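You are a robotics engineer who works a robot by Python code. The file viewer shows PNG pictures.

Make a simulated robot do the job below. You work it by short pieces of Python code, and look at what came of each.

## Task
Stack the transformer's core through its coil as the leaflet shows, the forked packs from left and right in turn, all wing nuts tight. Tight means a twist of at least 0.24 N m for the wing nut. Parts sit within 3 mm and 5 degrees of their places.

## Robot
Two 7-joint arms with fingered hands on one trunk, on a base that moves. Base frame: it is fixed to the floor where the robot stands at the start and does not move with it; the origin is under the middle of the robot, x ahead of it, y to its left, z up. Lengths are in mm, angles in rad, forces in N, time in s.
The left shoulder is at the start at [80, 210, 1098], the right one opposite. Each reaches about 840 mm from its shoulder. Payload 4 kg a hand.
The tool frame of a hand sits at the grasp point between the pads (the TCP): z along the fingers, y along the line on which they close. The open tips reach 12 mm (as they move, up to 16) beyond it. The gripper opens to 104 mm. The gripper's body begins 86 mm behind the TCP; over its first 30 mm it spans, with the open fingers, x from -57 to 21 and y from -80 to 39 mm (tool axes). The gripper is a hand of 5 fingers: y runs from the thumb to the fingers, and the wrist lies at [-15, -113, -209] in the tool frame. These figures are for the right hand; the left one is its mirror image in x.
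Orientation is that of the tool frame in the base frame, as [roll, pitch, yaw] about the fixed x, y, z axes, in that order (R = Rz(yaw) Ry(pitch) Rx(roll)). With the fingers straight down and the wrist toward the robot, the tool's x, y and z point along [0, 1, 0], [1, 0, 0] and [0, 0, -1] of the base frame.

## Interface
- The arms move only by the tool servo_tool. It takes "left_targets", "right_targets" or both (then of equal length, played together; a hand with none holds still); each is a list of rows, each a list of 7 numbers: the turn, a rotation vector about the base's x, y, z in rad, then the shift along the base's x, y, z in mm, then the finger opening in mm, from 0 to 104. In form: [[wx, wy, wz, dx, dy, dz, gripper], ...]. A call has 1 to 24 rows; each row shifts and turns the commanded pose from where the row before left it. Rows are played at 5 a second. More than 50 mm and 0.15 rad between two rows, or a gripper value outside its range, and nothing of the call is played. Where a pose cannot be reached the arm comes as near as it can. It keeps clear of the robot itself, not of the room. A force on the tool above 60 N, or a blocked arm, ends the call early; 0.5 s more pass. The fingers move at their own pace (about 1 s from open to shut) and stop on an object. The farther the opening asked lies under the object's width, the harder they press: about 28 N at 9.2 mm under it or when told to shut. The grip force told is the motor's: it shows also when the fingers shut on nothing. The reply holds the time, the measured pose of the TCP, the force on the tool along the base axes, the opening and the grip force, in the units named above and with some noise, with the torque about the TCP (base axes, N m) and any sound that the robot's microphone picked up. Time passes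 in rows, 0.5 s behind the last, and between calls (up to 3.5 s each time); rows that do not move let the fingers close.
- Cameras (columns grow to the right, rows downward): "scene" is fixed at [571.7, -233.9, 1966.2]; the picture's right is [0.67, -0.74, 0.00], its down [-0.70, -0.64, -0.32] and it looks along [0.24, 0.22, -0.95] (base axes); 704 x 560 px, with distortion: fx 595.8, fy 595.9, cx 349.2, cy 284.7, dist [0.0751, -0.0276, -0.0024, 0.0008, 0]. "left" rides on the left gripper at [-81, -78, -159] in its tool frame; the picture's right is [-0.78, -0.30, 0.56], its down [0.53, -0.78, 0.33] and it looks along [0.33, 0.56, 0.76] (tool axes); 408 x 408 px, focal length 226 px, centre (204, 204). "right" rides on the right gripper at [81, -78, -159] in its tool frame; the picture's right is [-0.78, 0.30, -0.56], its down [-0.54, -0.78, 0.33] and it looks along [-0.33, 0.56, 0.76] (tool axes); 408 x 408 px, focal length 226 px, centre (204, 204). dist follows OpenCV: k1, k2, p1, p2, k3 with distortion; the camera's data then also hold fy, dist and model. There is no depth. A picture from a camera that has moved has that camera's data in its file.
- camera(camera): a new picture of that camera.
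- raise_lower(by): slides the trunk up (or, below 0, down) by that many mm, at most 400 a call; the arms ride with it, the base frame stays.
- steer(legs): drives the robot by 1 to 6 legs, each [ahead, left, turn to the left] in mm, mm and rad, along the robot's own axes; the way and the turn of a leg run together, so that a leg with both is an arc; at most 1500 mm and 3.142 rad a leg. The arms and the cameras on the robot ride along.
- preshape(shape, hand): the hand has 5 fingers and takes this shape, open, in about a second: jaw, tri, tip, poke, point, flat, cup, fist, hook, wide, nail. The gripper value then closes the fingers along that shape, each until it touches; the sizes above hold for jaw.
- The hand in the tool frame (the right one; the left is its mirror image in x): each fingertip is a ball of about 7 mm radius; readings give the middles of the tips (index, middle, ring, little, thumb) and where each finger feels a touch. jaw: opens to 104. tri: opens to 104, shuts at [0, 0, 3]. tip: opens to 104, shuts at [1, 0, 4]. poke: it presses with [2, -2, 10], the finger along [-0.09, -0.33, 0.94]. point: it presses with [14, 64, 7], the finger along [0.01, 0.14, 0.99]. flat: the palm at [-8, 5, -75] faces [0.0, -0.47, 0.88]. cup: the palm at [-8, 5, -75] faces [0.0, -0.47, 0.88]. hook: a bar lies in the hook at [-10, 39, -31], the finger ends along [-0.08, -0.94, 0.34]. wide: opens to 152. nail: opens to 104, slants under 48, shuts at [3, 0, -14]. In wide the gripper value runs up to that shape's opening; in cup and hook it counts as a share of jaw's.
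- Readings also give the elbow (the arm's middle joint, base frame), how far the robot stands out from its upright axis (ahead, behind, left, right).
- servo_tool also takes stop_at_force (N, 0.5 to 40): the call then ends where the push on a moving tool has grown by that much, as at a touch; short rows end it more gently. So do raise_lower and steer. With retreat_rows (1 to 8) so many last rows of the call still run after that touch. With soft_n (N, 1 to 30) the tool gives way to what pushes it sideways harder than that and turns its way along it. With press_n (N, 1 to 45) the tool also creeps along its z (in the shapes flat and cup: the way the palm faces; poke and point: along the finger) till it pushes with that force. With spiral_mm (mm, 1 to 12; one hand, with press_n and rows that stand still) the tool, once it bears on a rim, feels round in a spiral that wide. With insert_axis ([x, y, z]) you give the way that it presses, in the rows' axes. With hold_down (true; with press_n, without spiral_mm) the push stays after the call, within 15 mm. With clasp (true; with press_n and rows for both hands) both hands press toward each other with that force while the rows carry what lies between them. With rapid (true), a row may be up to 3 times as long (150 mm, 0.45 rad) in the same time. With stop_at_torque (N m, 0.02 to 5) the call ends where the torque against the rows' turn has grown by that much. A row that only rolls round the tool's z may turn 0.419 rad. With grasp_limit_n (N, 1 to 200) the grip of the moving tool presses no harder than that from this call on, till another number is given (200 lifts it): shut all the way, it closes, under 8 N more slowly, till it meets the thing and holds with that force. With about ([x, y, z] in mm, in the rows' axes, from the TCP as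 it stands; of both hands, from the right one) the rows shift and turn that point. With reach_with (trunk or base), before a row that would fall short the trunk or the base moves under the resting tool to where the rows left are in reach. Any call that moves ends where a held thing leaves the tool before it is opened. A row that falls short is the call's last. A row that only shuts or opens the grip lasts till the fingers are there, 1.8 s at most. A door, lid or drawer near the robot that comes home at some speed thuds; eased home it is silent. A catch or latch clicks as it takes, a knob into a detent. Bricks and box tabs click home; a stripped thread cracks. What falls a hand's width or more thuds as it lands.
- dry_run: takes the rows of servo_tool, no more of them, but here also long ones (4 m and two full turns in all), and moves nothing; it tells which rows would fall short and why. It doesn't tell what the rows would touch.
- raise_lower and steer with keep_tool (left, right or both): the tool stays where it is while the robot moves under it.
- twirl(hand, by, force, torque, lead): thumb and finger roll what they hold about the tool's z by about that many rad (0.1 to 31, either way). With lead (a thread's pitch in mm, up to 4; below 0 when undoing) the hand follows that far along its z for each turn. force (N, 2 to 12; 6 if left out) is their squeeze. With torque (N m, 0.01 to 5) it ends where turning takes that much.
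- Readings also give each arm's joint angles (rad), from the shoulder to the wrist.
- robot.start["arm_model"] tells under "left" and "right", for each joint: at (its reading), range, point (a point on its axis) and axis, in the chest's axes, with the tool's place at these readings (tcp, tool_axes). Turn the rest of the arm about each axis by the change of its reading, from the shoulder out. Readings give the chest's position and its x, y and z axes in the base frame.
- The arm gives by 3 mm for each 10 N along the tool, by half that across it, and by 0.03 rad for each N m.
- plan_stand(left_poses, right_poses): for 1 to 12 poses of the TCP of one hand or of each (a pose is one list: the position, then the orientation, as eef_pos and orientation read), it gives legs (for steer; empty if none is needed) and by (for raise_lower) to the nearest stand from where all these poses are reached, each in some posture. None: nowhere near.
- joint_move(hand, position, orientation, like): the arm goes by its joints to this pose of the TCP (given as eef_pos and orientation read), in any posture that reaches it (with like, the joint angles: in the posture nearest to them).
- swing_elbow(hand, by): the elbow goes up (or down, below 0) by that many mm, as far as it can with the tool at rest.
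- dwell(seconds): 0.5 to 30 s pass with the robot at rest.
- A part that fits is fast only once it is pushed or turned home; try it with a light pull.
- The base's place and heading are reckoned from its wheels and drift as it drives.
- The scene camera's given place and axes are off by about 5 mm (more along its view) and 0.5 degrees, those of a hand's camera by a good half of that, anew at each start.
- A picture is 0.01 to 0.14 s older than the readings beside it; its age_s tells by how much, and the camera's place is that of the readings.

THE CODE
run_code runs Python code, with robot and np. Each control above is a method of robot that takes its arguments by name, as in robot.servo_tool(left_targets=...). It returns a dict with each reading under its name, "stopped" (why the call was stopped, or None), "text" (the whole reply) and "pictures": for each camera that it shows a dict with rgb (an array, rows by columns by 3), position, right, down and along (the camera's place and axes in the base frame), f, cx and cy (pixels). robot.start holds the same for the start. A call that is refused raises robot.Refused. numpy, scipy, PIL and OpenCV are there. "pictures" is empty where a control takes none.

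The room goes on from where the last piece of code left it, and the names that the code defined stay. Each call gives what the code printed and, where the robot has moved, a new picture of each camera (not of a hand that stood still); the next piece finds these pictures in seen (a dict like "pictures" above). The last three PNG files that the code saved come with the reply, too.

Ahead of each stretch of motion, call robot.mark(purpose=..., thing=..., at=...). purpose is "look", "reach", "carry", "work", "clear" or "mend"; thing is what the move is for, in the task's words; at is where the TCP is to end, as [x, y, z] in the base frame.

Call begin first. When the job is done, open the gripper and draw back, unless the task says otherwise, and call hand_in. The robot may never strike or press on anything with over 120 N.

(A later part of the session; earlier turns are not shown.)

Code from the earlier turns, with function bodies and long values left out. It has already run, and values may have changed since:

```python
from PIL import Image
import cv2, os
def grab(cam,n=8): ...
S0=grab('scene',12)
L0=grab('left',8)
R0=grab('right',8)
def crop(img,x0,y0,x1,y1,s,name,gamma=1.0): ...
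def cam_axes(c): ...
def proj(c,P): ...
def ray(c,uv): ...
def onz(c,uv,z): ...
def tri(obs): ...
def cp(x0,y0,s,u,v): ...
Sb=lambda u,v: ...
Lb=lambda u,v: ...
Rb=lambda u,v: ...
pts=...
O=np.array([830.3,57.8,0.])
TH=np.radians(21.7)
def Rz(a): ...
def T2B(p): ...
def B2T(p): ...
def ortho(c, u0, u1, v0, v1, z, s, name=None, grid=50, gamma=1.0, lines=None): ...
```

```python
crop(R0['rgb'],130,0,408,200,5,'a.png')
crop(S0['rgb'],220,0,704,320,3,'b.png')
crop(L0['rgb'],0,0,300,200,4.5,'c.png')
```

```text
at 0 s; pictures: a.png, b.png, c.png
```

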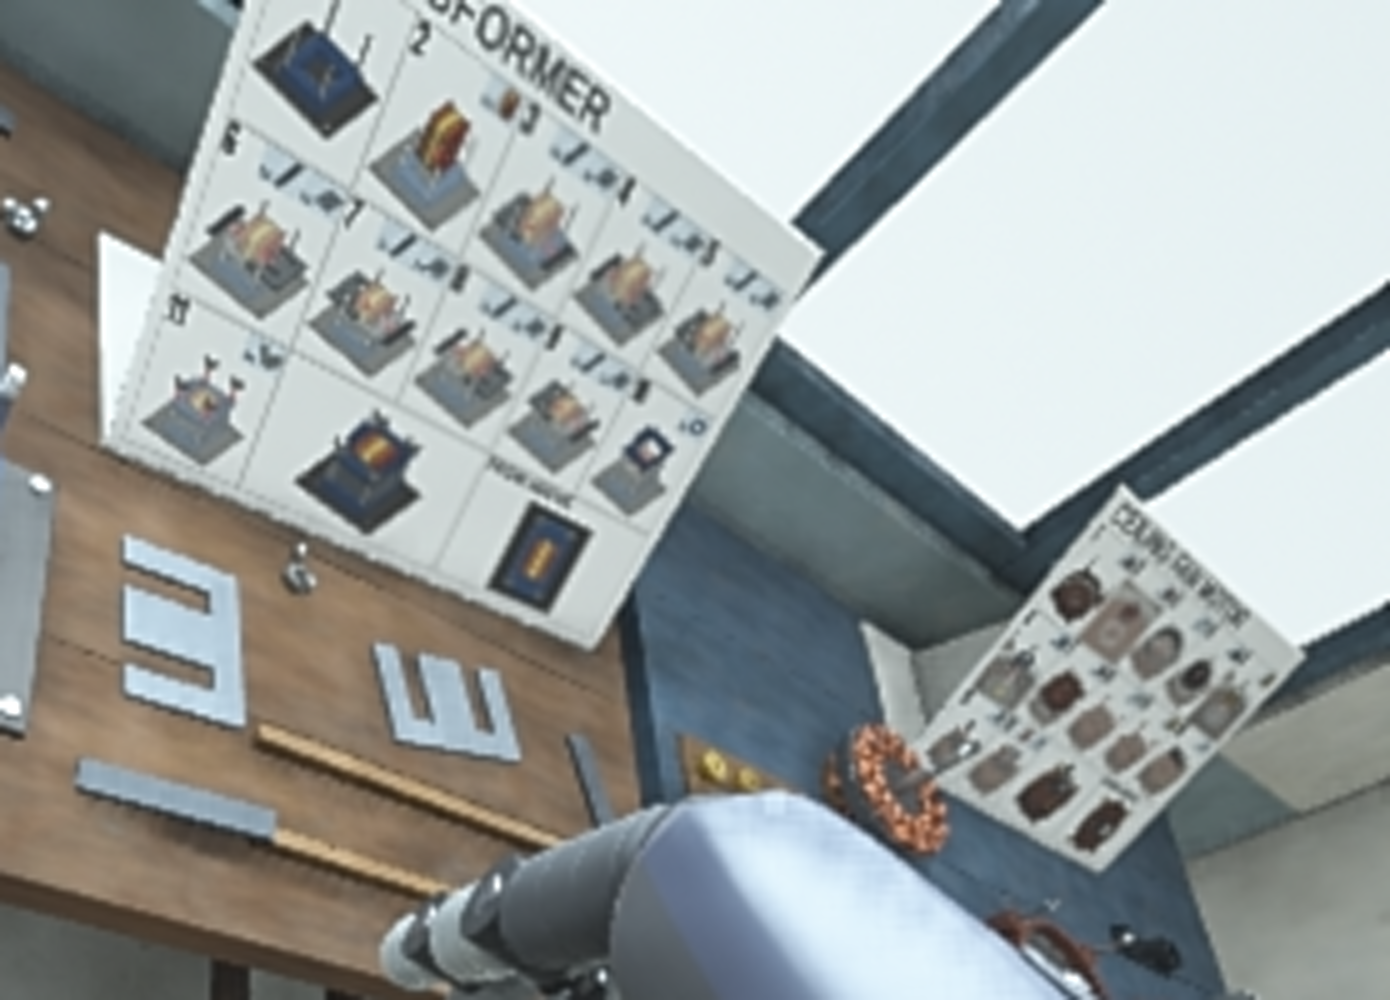

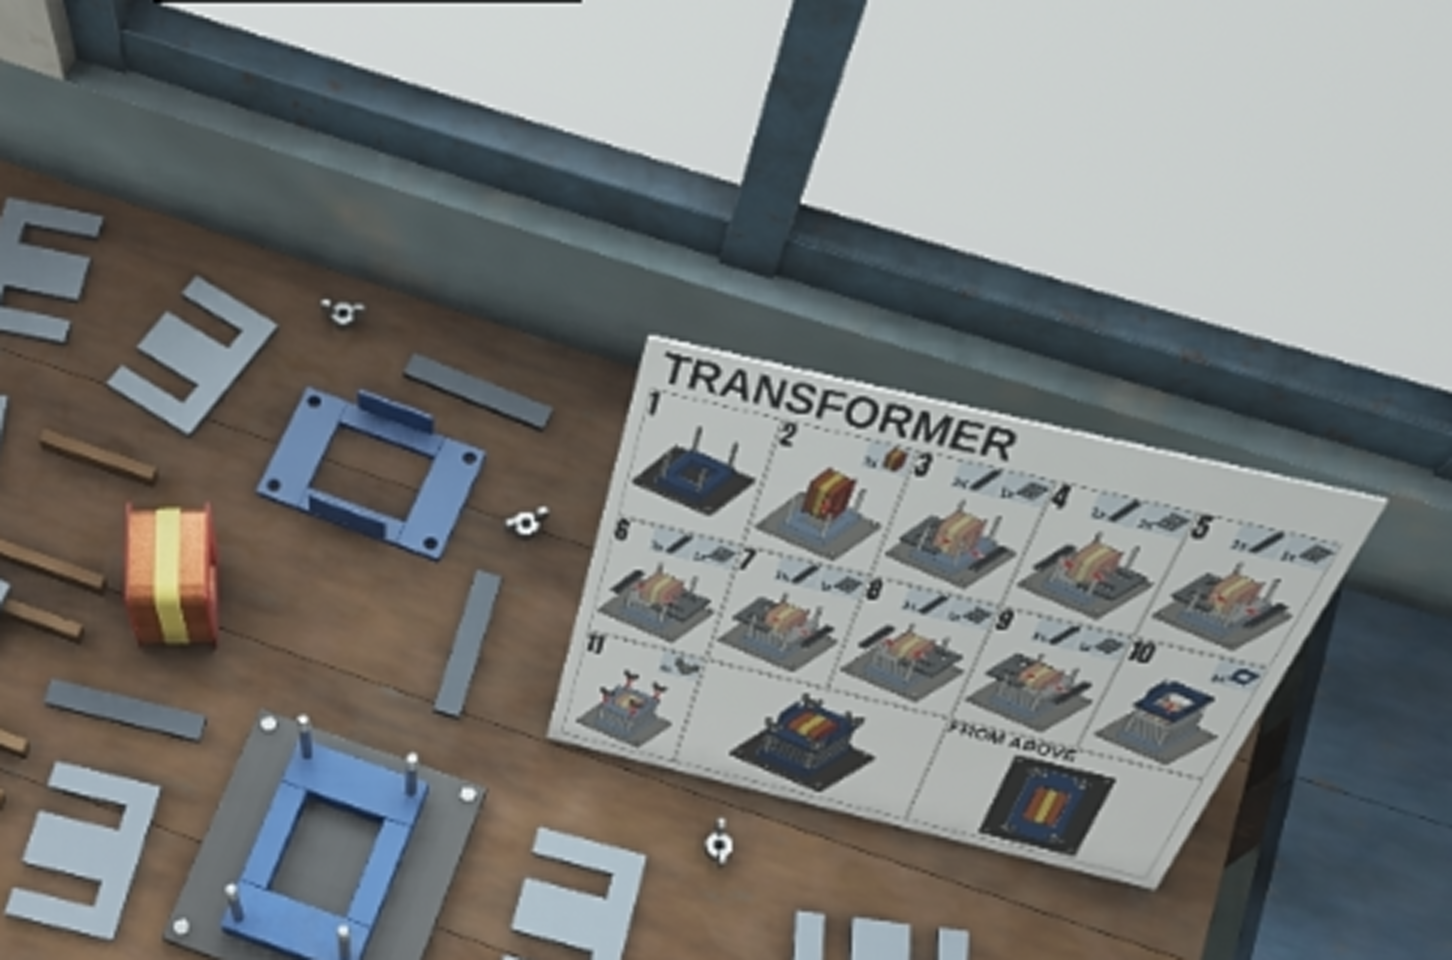

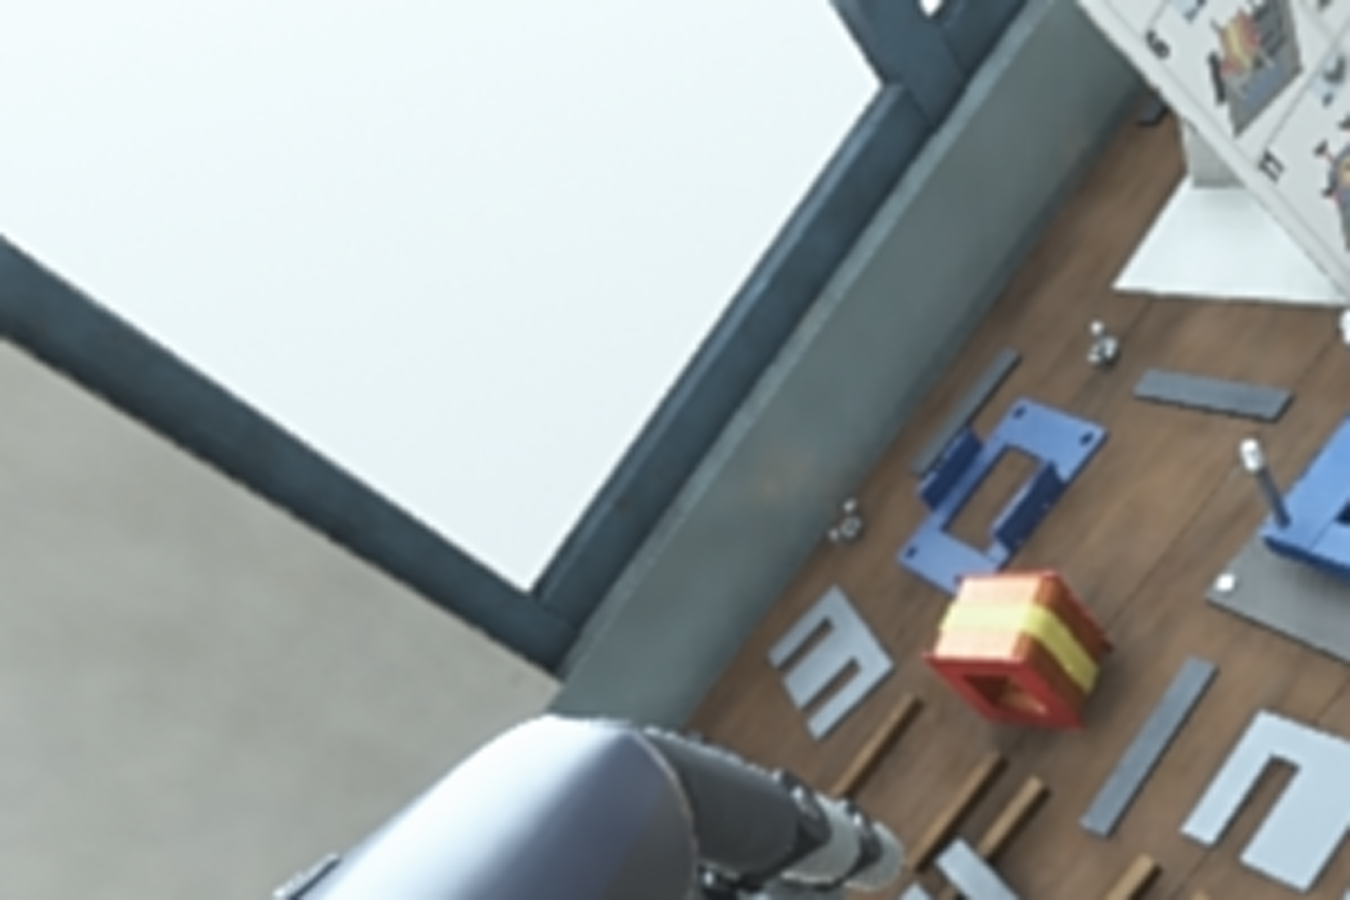

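```python
Sc=lambda u,v:cp(220,0,3,u,v); Rc=lambda u,v:cp(130,0,5,u,v); Lc=lambda u,v:cp(0,0,4.5,u,v)
def show(k,obs):
    P,e=tri(obs); print(k,B2T(P).round(1),e); return P
show('leaf TR',[(S0,Sc(1389,498)),(R0,Rc(823,256))])
show('leaf BR',[(S0,Sc(1157,889)),(R0,Rc(592,650))])
show('leaf BL',[(S0,Sc(547,737)),(R0,Rc(103,443)),(L0,Lb(680,268))])
show('win corner',[(S0,Sc(738,185)),(L0,Lc(880,88))])
show('mullion foot',[(S0,Sc(720,260)),(L0,Lc(935,130))])
show('left sill',[(S0,Sc(65,80)),(L0,Lc(560,682))])
# coil
show('coil top near-left',[(S0,Sb(741,548)),(L0,Lb(303,586))])
show('coil top far-left',[(S0,Sb(745,449)),(L0,Lb(340,512))])
show('coil top far-right',[(S0,Sb(840,449)),(L0,Lb(420,508))])
crop(S0['rgb'],250,155,310,225,16,'a.png')
crop(L0['rgb'],195,115,260,175,16,'b.png')
crop(R0['rgb'],10,0,80,60,16,'c.png')
```

```text
leaf TR [ 330.1 -514.  1068.1] [array([0.5, 0.7]), array([-0.2, -0.4])]
leaf BR [ 180.7 -526.5  809.9] [array([0.1, 0.2]), array([-0.1, -0.1])]
leaf BL [ 140.8 -109.3  813.2] [array([0.2, 0.4]), array([ 0.3, -0.7]), array([0.2, 0.7])]
win corner [ 509.1 -106.5  948. ] [array([0.5, 1.2]), array([-0.8,  0.1])]
mullion foot [ 476.4 -110.5  912.8] [array([0.3, 0.8]), array([-0.6,  0.1])]
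left sill [455.6 374.  911.9] [array([1., 1.]), array([-0.8,  0.3])]
coil top near-left [114.4 196.4 913.3] [array([-5.8, -9.3]), array([ 8.8, -1.5])]
coil top far-left [130.6 176.8 944.7] [array([3.3, 7.3]), array([-6.5,  0.2])]
coil top far-right [165.1 138.3 881.7] [array([ 4.4, 14.7]), array([-11.8,  -0.7])]
at 0 s; pictures: a.png, b.png, c.png
```

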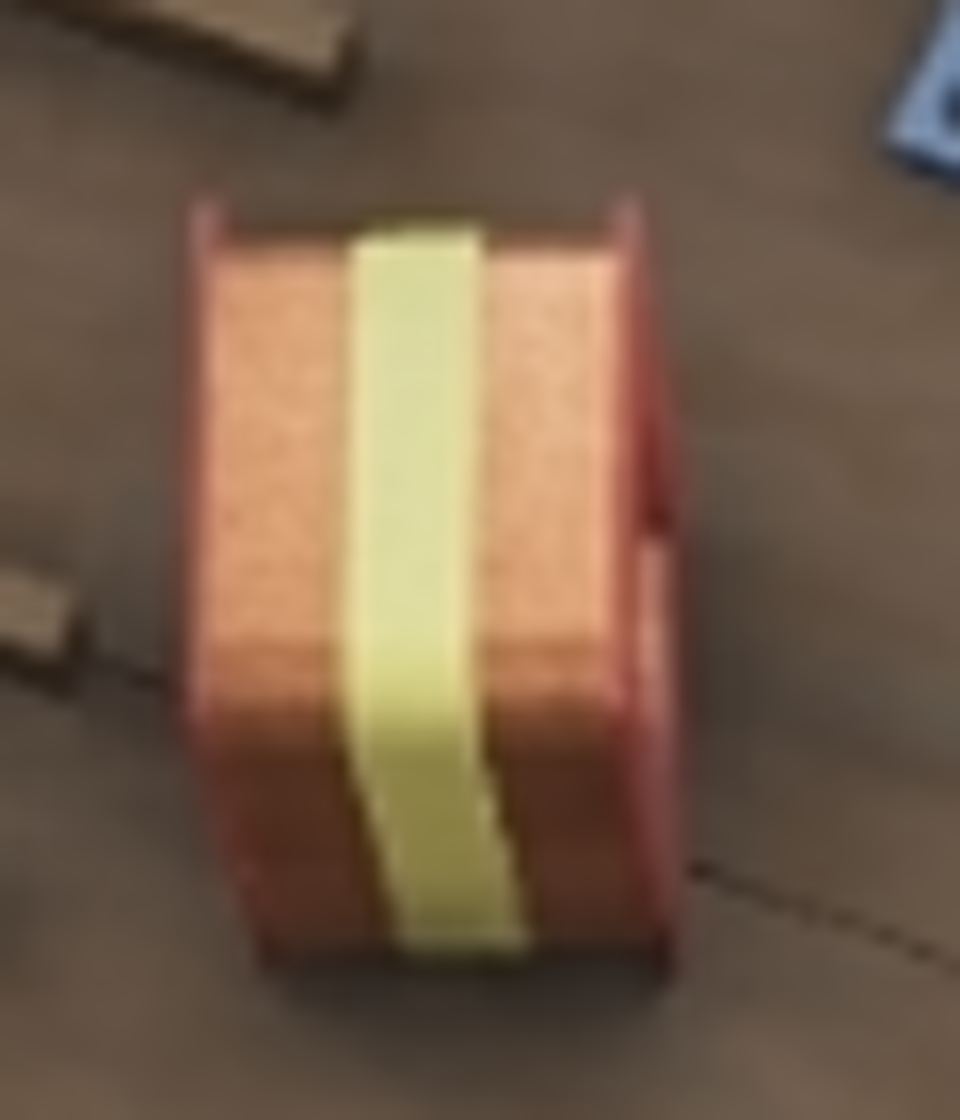

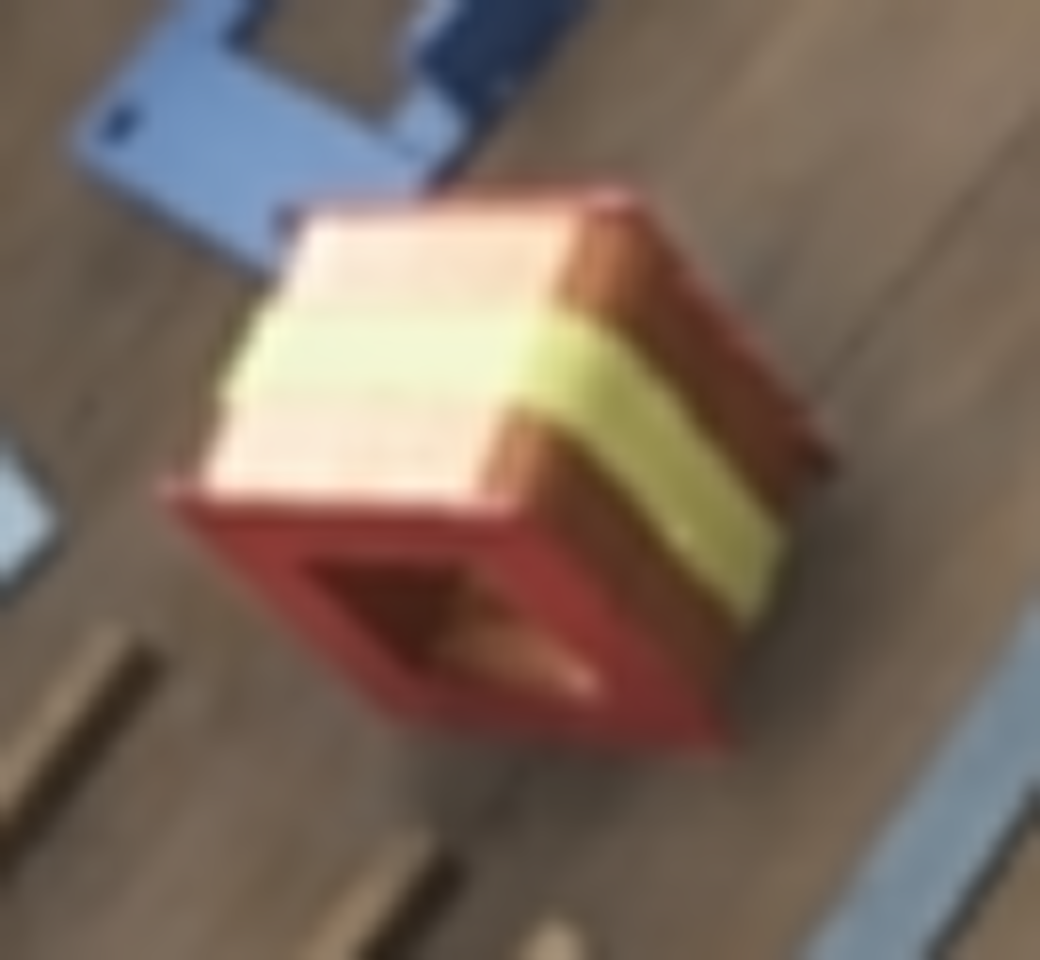

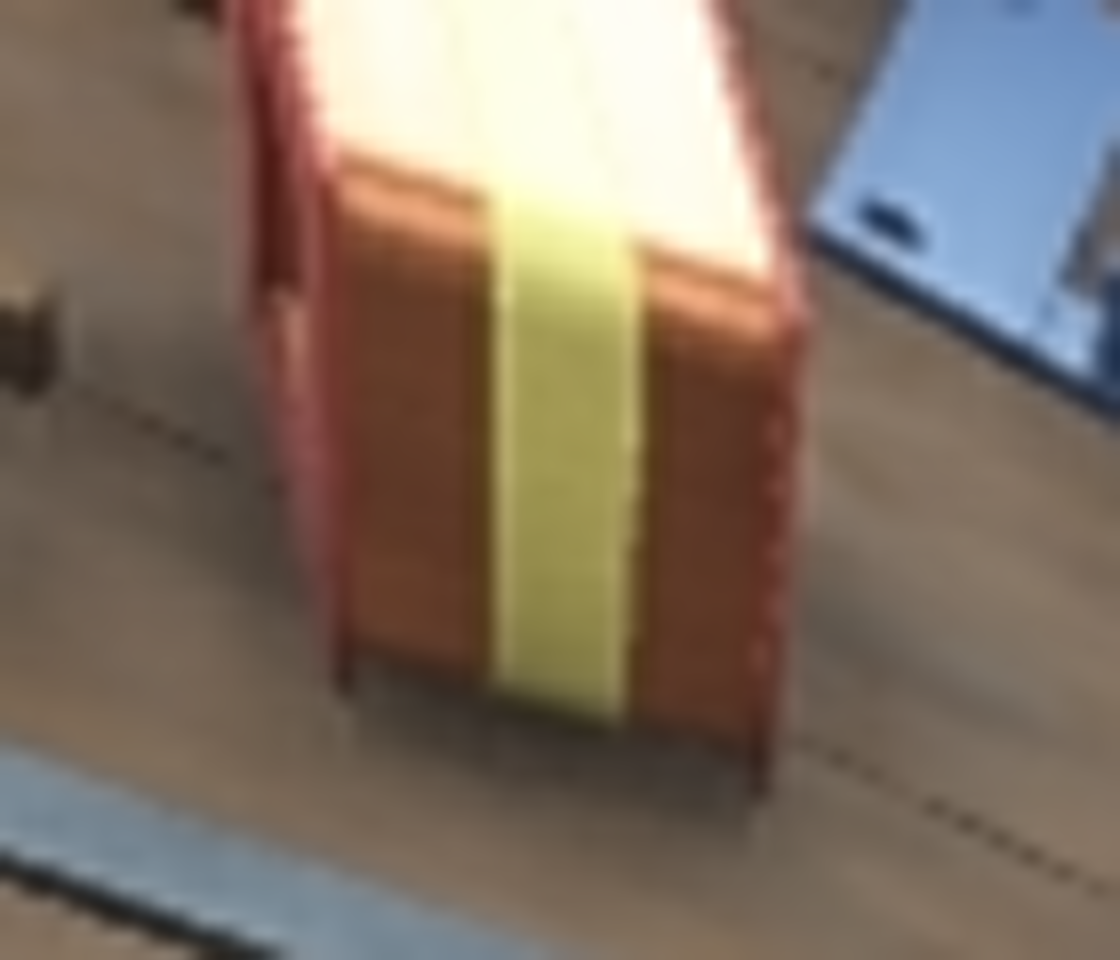

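```python
from scipy.spatial.transform import Rotation as Rot
from scipy.optimize import least_squares
AM=robot.start['arm_model']
def rv(v): return Rot.from_rotvec(np.asarray(v,float)).as_matrix()
def rpy2R(o): return Rot.from_euler('xyz',o).as_matrix()
def R2rpy(R): return Rot.from_matrix(R).as_euler('xyz')
def Rx(a): return rv([a,0,0])
def Ry(a): return rv([0,a,0])
RD=np.array([[0,1,0],[1,0,0],[0,0,-1.]]).T
def fk(hand,q):
    m=AM[hand]; R=np.eye(3); t=np.zeros(3); pts=[]; axs=[]
    for i in range(7):
        p=R@np.array(m['point'][i])+t; a=R@np.array(m['axis'][i]); a/=np.linalg.norm(a)
        pts.append(p); axs.append(a)
        Ri=rv(a*(q[i]-m['at'][i])); R=Ri@R; t=Ri@(t-p)+p
    return R@np.array(m['tcp'])+t, R@np.array(m['tool_axes']).T, np.array(pts), np.array(axs)
for h in ['left','right']:
    p,R,pts,axs=fk(h,robot.start[h+'_joint angles'])
    C=np.array(robot.start['chest axes']).T
    print(h,C@p+robot.start['chest position'],robot.start[h+'_eef_pos'],(C@R).round(3))
def pose(u,v,z,yaw=0,R=None):
    R=Rz(TH+np.radians(yaw))@RD if R is None else R
    return list(T2B([u,v,z]).round(1))+list(R2rpy(R).round(4))
for nm,kw in {'far-left':dict(left_poses=[pose(365,380,815,8),pose(0,80,850)]),
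  'nut far':dict(left_poses=[pose(412,150,815),pose(0,80,850)]),
  'I3':dict(right_poses=[pose(385,30,815),pose(0,-80,850)]),
  'centre':dict(left_poses=[pose(0,80,850)],right_poses=[pose(0,-80,850)])}.items():
    r=robot.plan_stand(**kw); print(nm,r['text'])
print([B2T(onz(R0,p,z)).round(0) for p in [(18,343),(25,400)] for z in (200,300)], [onz(R0,p,z).round(0) for p in [(18,343),(25,400)] for z in (200,300)])
crop(S0['rgb'],0,420,400,560,3.5,'a.png',0.7)
crop(R0['rgb'],0,150,408,408,3,'b.png',0.7)
```

```text
left [ 546.46868256  271.25677297 1124.33999782] [541.8, 278.1, 1126.1] [[-0.     1.    -0.001]
 [ 1.     0.     0.004]
 [ 0.004 -0.001 -1.   ]]
right [ 469.16960011 -165.56861066 1148.13364741] [465.2, -157.5, 1151.9] [[ 0.     1.    -0.   ]
 [ 1.    -0.     0.005]
 [ 0.005 -0.    -1.   ]]
far-left legs: [[450.0, 75.0, 0.0]]
by: 0.0
nut far legs: [[525.0, 75.0, 0.0]]
by: 0.0
I3 legs: [[600.0, 150.0, 0.0]]
by: -200.0
centre legs: [[225.0, 0.0, 0.0]]
by: 0.0
[array([-587.,   68.,  200.]), array([-575.,   65.,  300.]), array([-754.,    8.,  200.]), array([-728.,   11.,  300.])] [array([260., -96., 200.]), array([272., -95., 300.]), array([ 127., -214.,  200.]), array([ 150., -201.,  300.])]
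at 0 s; pictures: scene, a.png, b.png
```

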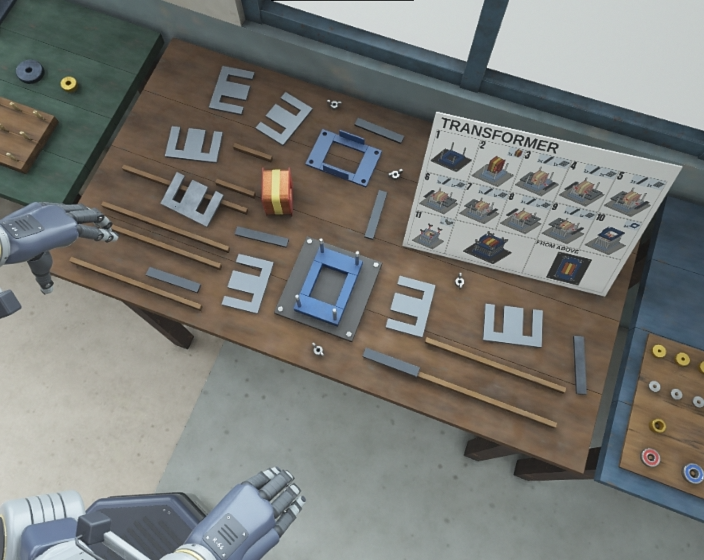

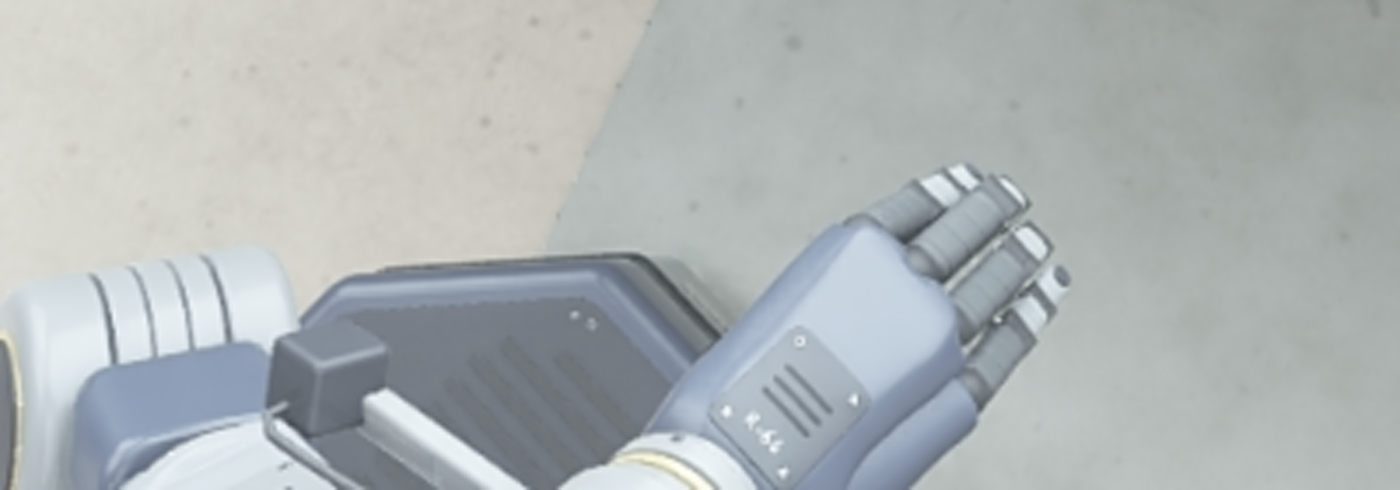

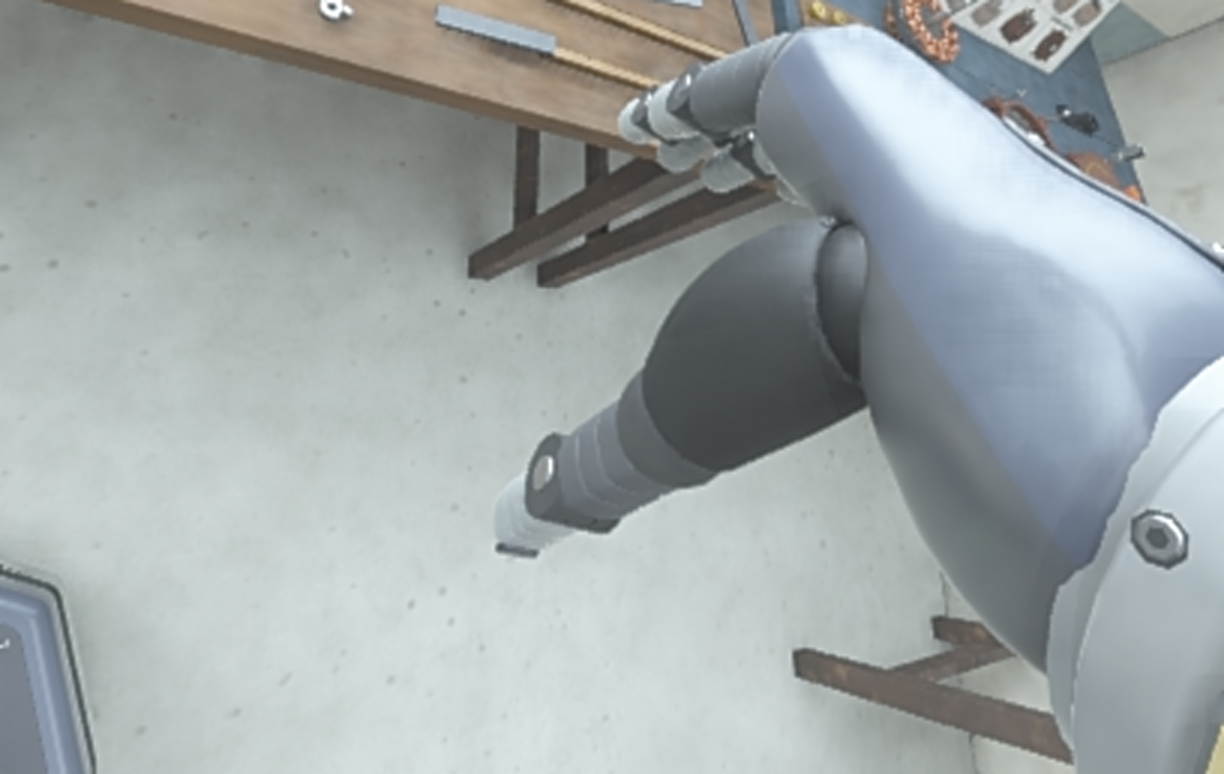

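```python
def ik(hand,p,R,q0,w=0.0,qref=None,iters=60):
    m=AM[hand]; lo,hi=np.array(m['range']).T; q=np.clip(np.array(q0,float),lo,hi)
    mid=(lo+hi)/2
    for it in range(iters):
        pc,Rc_,pts,axs=fk(hand,q)
        e=np.r_[(p-pc)/300,Rot.from_matrix(R@Rc_.T).as_rotvec()]
        J=np.vstack([np.cross(axs,pc-pts).T/300,axs.T])
        free=np.ones(7,bool)
        for k in range(3):
            Jf=J*free; Ji=Jf.T@np.linalg.inv(Jf@Jf.T+1e-3*np.eye(6))
            dq=Ji@e
            if w and it<iters-10:
                x=(q-mid)/((hi-lo)/2); g=-x**5 if qref is None else (qref-q)
                dq=dq+(np.diag(free*1.)-Ji@Jf)@(w*g)
            bad=((q+dq<lo)|(q+dq>hi))&free&((q<=lo+1e-6)|(q>=hi-1e-6))
            if not bad.any(): break
            free&=~bad
        n=np.abs(dq).max()
        if n>0.4: dq*=0.4/n
        q=np.clip(q+dq,lo,hi)
        if n<1e-4: break
    pc,Rc_,pts,axs=fk(hand,q)
    return q,np.linalg.norm(p-pc),np.linalg.norm(Rot.from_matrix(R@Rc_.T).as_rotvec()),pts
QN={'left':np.array([0.6,1.3,-0.8,1.5,0.8,-1.3,0.3]),'right':np.array([0.6,1.3,0.8,1.5,-0.8,-1.3,-0.3])}
def reach(hand,P,Rt,stand,zc,q0=None):
    # P,Rt in table frame ; stand=(u,v,heading deg)
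    Rs=Rz(np.radians(stand[2])); p=Rs.T@(np.array(P,float)-[stand[0],stand[1],zc]); R=Rs.T@Rt
    q,ep,er,pts=ik(hand,p,R,QN[hand] if q0 is None else q0,w=0.3,iters=40)
    lo,hi=np.array(AM[hand]['range']).T
    return ep<2 and er<0.02, np.minimum(q-lo,hi-q).min(), q, pts[3], ep
def RT(yaw): return Rz(np.radians(yaw))@RD
jobs=[('Lins','left',(0,45,850),0),('Rins','right',(0,-45,850),0),('L_I+90','left',(0,45,850),-90),('R_I','right',(0,-45,850),90),
('Ea','left',(365,380,815),8),('Eb L','left',(340,240,815),-13),('Eb R','right',(340,240,815),-13),('Ec','left',(207,400,815),103),('Ed','left',(85,347,815),83),('Ee R','right',(-48,160,815),6),('Ef','right',(22,-167,815),5),('Eg','right',(57,-370,815),-77),
('I1','left',(57,175,815),6),('I2','left',(-95,305,815),0),('I3','right',(385,30,815),-3),('I4','right',(190,-32,815),94),('I5','right',(-99,-168,815),0),('I6','right',(26,-510,815),106),('coil','left',(155,175,860),-63),('coil0','left',(155,175,860),27),('frame','left',(293,79,830),0),('n1','left',(412,150,815),0),('n4','right',(-127,-26,815),0)]
for stand in [(-400,0,0),(-400,80,0),(-450,60,0)]:
    print(stand)
    for nm,h,P,y in jobs:
        s=''
        for zc in (1000,1100,1200,1300,1400):
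            ok,mg,q,el,ep=reach(h,P,RT(y),stand,zc); s+=(' %4.2f(%4d,%4d)'%(mg,el[0],el[1]) if ok else '   --%4d       '%ep)
        print('%7s'%nm,s)
```

```text
(-400, 0, 0)
   Lins  0.37( 334, 357) 0.38( 339, 356) 0.42( 126, 264) 0.62( 139, 320) 0.53( 138, 313)
   Rins  0.32(  70,  64) 0.24(  98, -85) 0.48(  79,-203) 0.80(  55,-242) 1.08(  50,-241)
 L_I+90  0.61( 296, 408) 0.70( 266, 405) 0.73( 219, 378) 0.77( 170, 332) 0.93( 155, 296)
    R_I  0.17( 194,  39) 0.27( 215,  49) 0.21( 164,-227) 0.37( 120,-176) 0.56( 125,-105)
     Ea  0.14( 358, 322) 0.03( 358, 310)   --  14          --  45          --  91       
   Eb L  0.62( 349, 328) 0.58( 337, 321) 0.35( 334, 295)   --  15          --  61       
   Eb R    --  77          --  83          -- 101          -- 132          -- 174       
     Ec  0.10( 331, 373) 0.14( 326, 307) 0.38( 317, 290)   --   4          --  41       
     Ed  0.24( 245, 443) 0.22( 232, 150) 0.21( 176, 280) 0.47( 158, 280) 0.74( 176, 283)
   Ee R  0.25(  71,  15) 0.31( 104, -61) 0.50( 116,-117) 0.73( 116,-140) 0.79( 138,-135)
     Ef  0.34( 172,  69) 0.32( 109,-132) 0.55(  41,-244) 0.82(  18,-263) 1.00(  24,-242)
     Eg  0.65( 289, -18) 0.67( 245, -42) 0.68( 181, -95) 0.82( 143,-138) 1.00( 157,-141)
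     I1  0.46( 241, 459) 0.44( 189, 408) 0.65(  76, 245) 0.58( 110, 367) 0.59(  98, 323)
     I2  0.09(  21, 416) 0.15(  56, 170) 0.36(   7, 103) 0.00(  -8, 468)   --   9       
     I3    --  23          --  27          --  44          --  75          -- 121       
     I4  0.21( 329, -44) 0.28( 331,-186) 0.43( 312,-137) 0.00( 337,-164)   --  35       
     I5    --  12        0.00(  70,  83) 0.00(  93,  78)   --  16          --  28       
     I6    --  40          --  36          --  61          --  57          --  58       
   coil  0.57( 281, 423) 0.67( 261, 414) 0.76( 239, 387) 0.89( 224, 353) 0.66( 233, 317)
  coil0  0.39( 307, 401) 0.38( 300, 394) 0.45( 239, 333) 0.72( 194, 295) 1.01( 186, 275)
  frame  0.64( 367, 281) 0.79( 348, 276) 0.80( 328, 259) 0.48( 320, 226)   --  20       
     n1    --  11          --  15          --  32          --  63          -- 110       
     n4  0.00(  24, -45) 0.02(  80,-219) 0.00( -13,  63)   --  13          --  18       
(-400, 80, 0)
   Lins  0.32( 368, 269) 0.35( 376, 266) 0.30( 224, 247) 0.65( 138, 236) 0.68(  19, 102)
   Rins  0.33( 110,  80) 0.25( 101, -77) 0.44(  52,-239) 0.68(  21,-271) 0.94(  13,-257)
 L_I+90  0.66( 342, 345) 0.75( 313, 346) 0.80( 263, 329) 0.89( 212, 300) 1.06( 196, 273)
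    R_I  0.12( 246,   1) 0.23( 274,   6) 0.19( 156,-290) 0.24( 124,-191) 0.45( 132,-148)
     Ea  0.42( 359, 314) 0.37( 350, 307) 0.00( 358, 268)   --  31          --  78       
   Eb L  0.66( 362, 296) 0.63( 348, 290) 0.41( 341, 266)   --  12          --  58       
   Eb R    --  44          --  49          --  65          --  95          -- 139       
     Ec  0.12( 348, 338) 0.03( 333, 258) 0.27( 320, 252) 0.00( 340, 219)   --  36       
     Ed  0.19( 291, 398) 0.40( 216,  33) 0.10( 187, 242) 0.35( 171, 253) 0.63( 187, 251)
   Ee R  0.21(  61,   0) 0.24( 102,-112) 0.49(  96,-178) 0.78(  89,-204) 1.03(  99,-202)
     Ef  0.36( 262,  24) 0.25( 154,-110) 0.56( 119, -52) 0.45( 134, -31) 0.99(  21,-238)
     Eg  0.68( 334, -80) 0.70( 287, -96) 0.78( 222,-127) 0.97( 184,-151) 0.92( 193,-166)
     I1  0.45( 312, 397) 0.36( 271, 378) 0.59( 126, 273) 0.86(  69, 222) 1.16(  83, 230)
     I2    --   9        0.01(  69, 503) 0.02(  91, 498)   --  13          --  24       
     I3    --   6          --   9          --  25          --  56          -- 102       
     I4  0.16( 348, -80) 0.29( 330,-272) 0.33( 315,-179) 0.12( 332,-196)   --  32       
     I5    --   9        0.01( 217,  35) 0.08( 185,  34)   --  42          --  70       
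     I6    --  54          --  53          --  47          --  62          --  78       
   coil  0.62( 314, 388) 0.73( 293, 381) 0.83( 264, 358) 0.98( 243, 328) 0.71( 245, 293)
  coil0  0.33( 347, 339) 0.32( 344, 337) 0.37( 279, 293) 0.63( 231, 265) 0.92( 220, 244)
  frame  0.64( 379, 217) 0.78( 363, 217) 0.63( 344, 201) 0.20( 333, 155)   --  37       
     n1    --  18          --  22          --  39          --  71          -- 118       
     n4    --   4        0.01(  -8,  46)   --   2          --  23          --  33       
(-450, 60, 0)
   Lins  0.38( 364, 299) 0.39( 362, 299) 0.41( 252, 271) 0.72( 168, 245) 1.01( 157, 236)
   Rins  0.52( 139,  74) 0.37( 128, -37) 0.57(  88,-175) 0.84(  61,-224) 1.09(  58,-227)
 L_I+90  0.61( 341, 346) 0.72( 317, 346) 0.79( 279, 329) 0.90( 244, 302) 0.88( 234, 269)
    R_I  0.14( 261,  -2) 0.24( 282,   3) 0.22( 201,-270) 0.25( 174,-154) 0.51( 181,-141)
     Ea    --  19          --  23          --  40          --  72          -- 118       
   Eb L  0.00( 382, 229)   --   3          --  19          --  49          --  95       
   Eb R    --  81          --  87          -- 105          -- 136          -- 180       
     Ec  0.12( 375, 262) 0.23( 368, 249)   --   6          --  30          --  66       
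     Ed  0.21( 304, 392) 0.28( 256, 101) 0.17( 230, 265) 0.43( 218, 263) 0.53( 241, 248)
   Ee R  0.33(  84,  20) 0.36( 116, -77) 0.58( 111,-138) 0.80( 107,-163) 0.92( 123,-164)
     Ef  0.49( 259,  26) 0.35( 186, -81) 0.68( 102,-154) 0.97(  63,-210) 1.19(  72,-204)
     Eg  0.65( 335, -81) 0.70( 296, -97) 0.80( 248,-125) 0.98( 222,-148) 0.71( 230,-175)
     I1  0.49( 307, 404) 0.46( 267, 376) 0.65( 176, 306) 0.97( 132, 267) 1.05( 139, 256)
     I2  0.13(  79, 497) 0.18(  49, 491) 0.23(  85, 495) 0.06(  89, 475) 0.01(  87, 438)
     I3    --  42          --  48          --  66          --  98          -- 143       
     I4  0.22( 372,-132) 0.31( 364,-197)   --   3          --  26          --  60       
     I5  0.09( 208,  56) 0.14( 131,  13) 0.27( 151,  42) 0.08( 147,  24) 0.02( 136,  -9)
     I6    --  71          --  72          --  83          --  72          --  88       
   coil  0.59( 331, 366) 0.71( 313, 361) 0.83( 293, 342) 0.78( 281, 312) 0.29( 295, 259)
  coil0  0.35( 353, 335) 0.37( 341, 326) 0.50( 297, 292) 0.74( 263, 266) 0.71( 259, 238)
  frame  0.45( 381, 186) 0.43( 371, 187) 0.15( 360, 157)   --  23          --  68       
     n1    --  50          --  56          --  75          -- 108          -- 154       
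     n4  0.13(  25,  19) 0.18(  64,-234) 0.13(  32,  79) 0.00(  33,  64) 0.00(   9,  13)
at 0 s; pictures: none, as the robot has not moved
```

```python
last=robot.start
def leg_to(u,v,hd=0):
    x,y,h=last['robot x, y, heading']
    tgt=T2B([u,v,0]); th=TH+np.radians(hd)-h
    d=Rz(-h)[:2,:2]@(tgt[:2]-[x,y])
    if abs(th)>1e-4:
        V=np.array([[np.sin(th)/th,-(1-np.cos(th))/th],[(1-np.cos(th))/th,np.sin(th)/th]]); d=np.linalg.solve(V,d)
    return [float(d[0]),float(d[1]),float(th)]
leg=leg_to(-440,30); print(leg)
robot.mark(purpose='reach',thing='coil',at=[float(x) for x in T2B([155,175,870])])
last=robot.steer(legs=[leg]); print(last['text'])
```

```text
[391.59632993973975, -149.85399062131913, 0.3757364476827695]
clock: 3.3
left_eef_pos: [816.5, 393.2, 1124.8]
left_orientation: [-3.141, 0.001, 1.953]
left_ft_force: [0.3, 0.8, 0.2]
left_moment: [-0.01, 0.02, 0.0]
left_gripper_width: 103.7
left_gripper_force: 0.0
left_shape: jaw
left_fingertips: [[-6.4, 58.8, 2.4], [10.2, 59.0, 4.5], [28.5, 59.0, -0.1], [42.8, 57.4, -19.0], [-0.1, -59.3, 2.4]]
left_joint angles: [0.63, 1.546, -0.517, 1.424, 0.881, -2.012, 0.335]
left_elbow: [559.0, 413.7, 1074.4]
right_eef_pos: [906.8, -40.9, 1150.6]
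right_orientation: [-3.141, 0.003, 1.955]
right_ft_force: [-0.8, -0.2, -0.5]
right_moment: [-0.04, 0.0, 0.02]
right_gripper_width: 103.7
right_gripper_force: 0.0
right_shape: jaw
right_fingertips: [[5.5, 58.7, 2.2], [-11.1, 59.0, 4.1], [-27.5, 59.2, -0.1], [-42.0, 57.3, -19.4], [-0.7, -59.3, 2.2]]
right_joint angles: [-0.81, 1.749, 0.665, 1.655, -1.309, -2.011, -0.702]
right_elbow: [667.1, 47.7, 1135.2]
trunk travel left (down, up): [-473.0, 367.0]
robot x, y, heading: [415.3, -68.8, 0.383]
stands out: [622.0, 270.0, 468.0, 300.0]
chest position: [416.8, -67.7, 1100.9]
chest axes: [[0.9274, 0.374, -0.0032], [-0.374, 0.9274, -0.001], [0.0027, 0.0021, 1.0]]
at 3 s; pictures: scene, right, left
```

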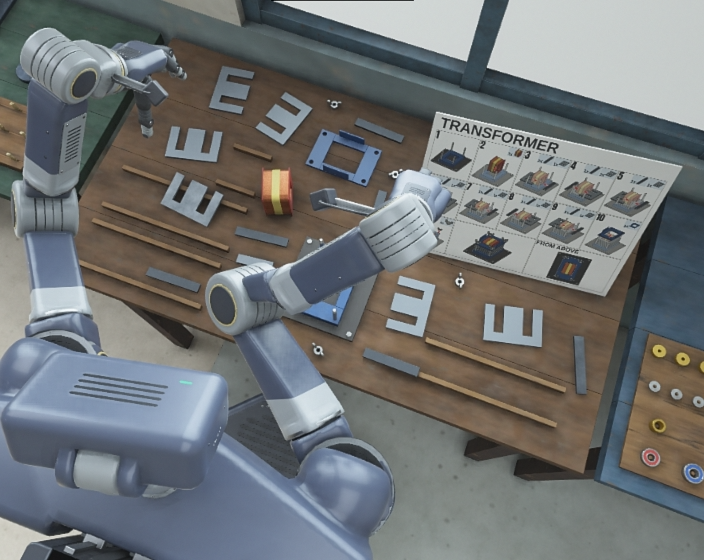

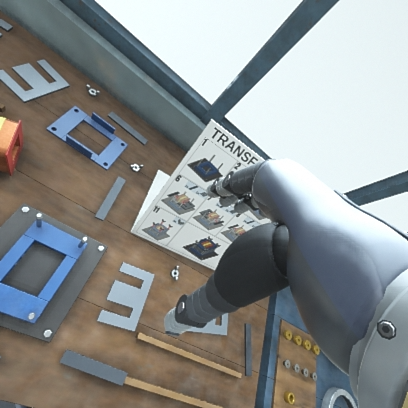

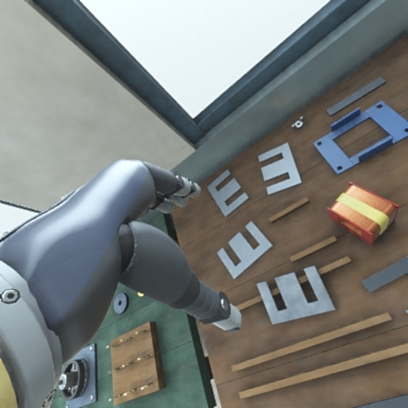

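```python
S1=grab('scene',6); L1=grab('left',8); R1=grab('right',8)
from scipy.ndimage import gaussian_filter, binary_dilation, binary_erosion, map_coordinates
def Epoly(W=114.,D=76.,w=19.,c=38.,s=19.):
    # x along the legs, origin on the back edge's middle
    h=W/2
    return np.array([(0,-h),(D,-h),(D,-h+w),(s,-h+w),(s,-c/2),(D,-c/2),(D,c/2),(s,c/2),(s,h-w),(D,h-w),(D,h),(0,h)],float)
def Ipoly(W=114.,w=19.): return np.array([(-w/2,-W/2),(w/2,-W/2),(w/2,W/2),(-w/2,W/2)],float)
SS=6
def render_prism(c,top,bot,roi,sig):
    x0,y0,x1,y1=roi; H,W=y1-y0,x1-x0
    lab=np.zeros((H*SS,W*SS),np.uint8); o=np.asarray(c['position'])
    pt=((proj(c,top)-[x0-.5,y0-.5])*SS-.5); pb=((proj(c,bot)-[x0-.5,y0-.5])*SS-.5)
    n=len(top); up=top[0]-bot[0]; fs=[]
    ex=top[1]-top[0]; ex/=np.linalg.norm(ex); ey=np.cross(up,ex); ey/=np.linalg.norm(ey)
    for i in range(n):
        j=(i+1)%n; nr=np.cross(top[j]-top[i],up); m=(top[i]+top[j])/2
        if nr@(o-m)>0: fs.append((np.linalg.norm(o-m),np.array([pt[i],pt[j],pb[j],pb[i]]),2 if abs(nr@ex)>abs(nr@ey) else 3))
    for d,q,l in sorted(fs,key=lambda t:-t[0]): cv2.fillPoly(lab,[np.round(q*16).astype(np.int32)],int(l),8,4)
    cv2.fillPoly(lab,[np.round(pt*16).astype(np.int32)],1,8,4)
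    out=[]
    for l in (1,2,3):
        a=cv2.resize((lab==l).astype(np.float32),(W,H),interpolation=cv2.INTER_AREA)
        out.append(cv2.GaussianBlur(a,(0,0),sig))
    return out
def fit_prism(c,fn,x,steps,mask=None,sig=0.55,iters=8,sched=(3,1.5,0),dbg=None,prior=None):
    # fn(x)->(top,bot) vertices in the base frame
    x=np.array(x,float); steps=np.array(steps,float); img0=np.asarray(c['rgb'],np.float32); Hh,Ww=img0.shape[:2]; xin=x.copy()
    for bl in sched:
        top,bot=fn(x); p=proj(c,np.vstack([top,bot])); mg=int(9+2*bl)
        roi=(max(0,int(p[:,0].min())-mg),max(0,int(p[:,1].min())-mg),min(Ww,int(p[:,0].max())+mg),min(Hh,int(p[:,1].max())+mg))
        x0,y0,x1,y1=roi; img=(cv2.GaussianBlur(img0,(0,0),bl) if bl else img0)[y0:y1,x0:x1]; sg=np.hypot(sig,bl)
        yy,xx=np.mgrid[y0:y1,x0:x1]; xx=(xx-xx.mean())/(x1-x0)*2; yy=(yy-yy.mean())/(y1-y0)*2
        w=None
        for it in range(iters):
            cov=render_prism(c,*fn(x),roi,sg); sil=sum(cov)
            if it%3==0:
                b=sil>.5; k=int(3+1.5*bl); band=binary_dilation(b,iterations=k)&~binary_erosion(cov[0]>.5,iterations=k+1,border_value=1)
                if mask is not None: band&=~binary_dilation(mask[y0:y1,x0:x1],iterations=1+int(bl*1.5))
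                w=np.ones(band.sum())
            def design(cov):
                sil=sum(cov); bg=1-sil; sh=cv2.GaussianBlur(sil,(0,0),2.0+bl)
                A=[cov[0],cov[0]*xx,cov[0]*yy,cov[1],cov[2],bg,bg*xx,bg*yy,bg*xx*xx,bg*yy*yy,bg*xx*yy]
                if not bl: A.append(bg*sh)
                return np.stack([a[band] for a in A],1)
            A=design(cov); Y=img[band]
            lam=np.zeros(A.shape[1]); lam[3:5]=1.0; Y0=np.zeros((A.shape[1],3)); Y0[3:5]=0.35*np.median(img[cov[0]>0.6*cov[0].max()],0)
            for k in range(3):
                Aw=A*w[:,None]; co=np.linalg.solve(Aw.T@A+np.diag(lam+1e-6),Aw.T@Y+lam[:,None]*Y0); r=Y-A@co; rn=np.linalg.norm(r,axis=1)
                sc_=max(2.5*np.median(rn),8 if not bl else 12); w=1/(1+(rn/sc_)**2)
            J=[]; act=[i for i in range(len(x)) if steps[i]>0]
            for i in act:
                d=np.zeros(len(x)); d[i]=steps[i]
                J.append(((design(render_prism(c,*fn(x+d),roi,sg))-design(render_prism(c,*fn(x-d),roi,sg)))@co)/2)
            J=np.stack(J,-1); Aw=A*w[:,None]; G=np.linalg.solve(Aw.T@A+np.diag(lam+1e-6),Aw.T)
            Jp=J-np.einsum('na,ack->nck',A,np.einsum('an,nck->ack',G,J))
            Jf=Jp.reshape(-1,len(act)); wf=np.repeat(w,3); Hs=(Jf*wf[:,None]).T@Jf; g=(Jf*wf[:,None]).T@r.reshape(-1)
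            if prior is not None:
                pw=(60*steps[act]/np.array(prior,float)[act])**2; Hs=Hs+np.diag(pw); g=g-pw*(x-xin)[act]/steps[act]
            dx=np.linalg.solve(Hs+1e-3*np.diag(np.diag(Hs))+1e-6*np.eye(len(act)),g); dx=np.clip(dx,-4,4); x[act]+=dx*steps[act]
            if np.abs(dx).max()<0.03: break
    if dbg:
        s=max(2,int(900/max(x1-x0,y1-y0))); im=np.clip(cv2.resize(img0[y0:y1,x0:x1],None,fx=s,fy=s,interpolation=cv2.INTER_CUBIC),0,255).astype(np.uint8)
        for V,col in zip(fn(x)[::-1],[(0,255,0),(255,0,0)]):
            q=(proj(c,V)-[x0-.5,y0-.5])*s-.5; cv2.polylines(im,[np.round(q*16).astype(np.int32)],True,col,1,cv2.LINE_AA,4)
        Image.fromarray(im).save(dbg)
    return x,float(np.median(rn))
def place(poly,u,v,yaw,z,t,rx=0,ry=0):
    R=Rz(np.radians(yaw))@Ry(np.radians(ry))@Rx(np.radians(rx))
    b=np.c_[poly,np.zeros(len(poly))]; tp=b+[0,0,t]
    return T2B(tp@R.T+[u,v,z]),T2B(b@R.T+[u,v,z])
import time; t0=time.time()
for nm,c in [('S0',S0),('R1',R1),('L0',L0),('R0',R0)]:
    f=lambda x:place(Epoly(),x[0],x[1],x[2],x[3],x[4])
    x,e=fit_prism(c,f,[26,-205,95,811,4],[.8,.8,.8,0,0]); 
    x,e=fit_prism(c,f,x,[.8,.8,.8,4,1.5],sched=(0,),dbg={'S0':'a.png','R1':'b.png','L0':'c.png'}.get(nm)); print(nm,x.round(2),e)
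print(time.time()-t0)
```

```text
S0 [  26.93 -204.96   94.82  807.74    4.38] 5.123822909041027
R1 [ 2.6960e+01 -2.1217e+02  9.4790e+01  8.1130e+02  6.3000e-01] 8.429246746393124
L0 [  27.6  -208.71   94.89  809.09    4.3 ] 6.6181586412093125
R0 [  24.79 -207.53   94.98  807.1     4.51] 8.96746527991515
1.612488031387329
at 3 s; pictures: a.png, b.png, c.png
```

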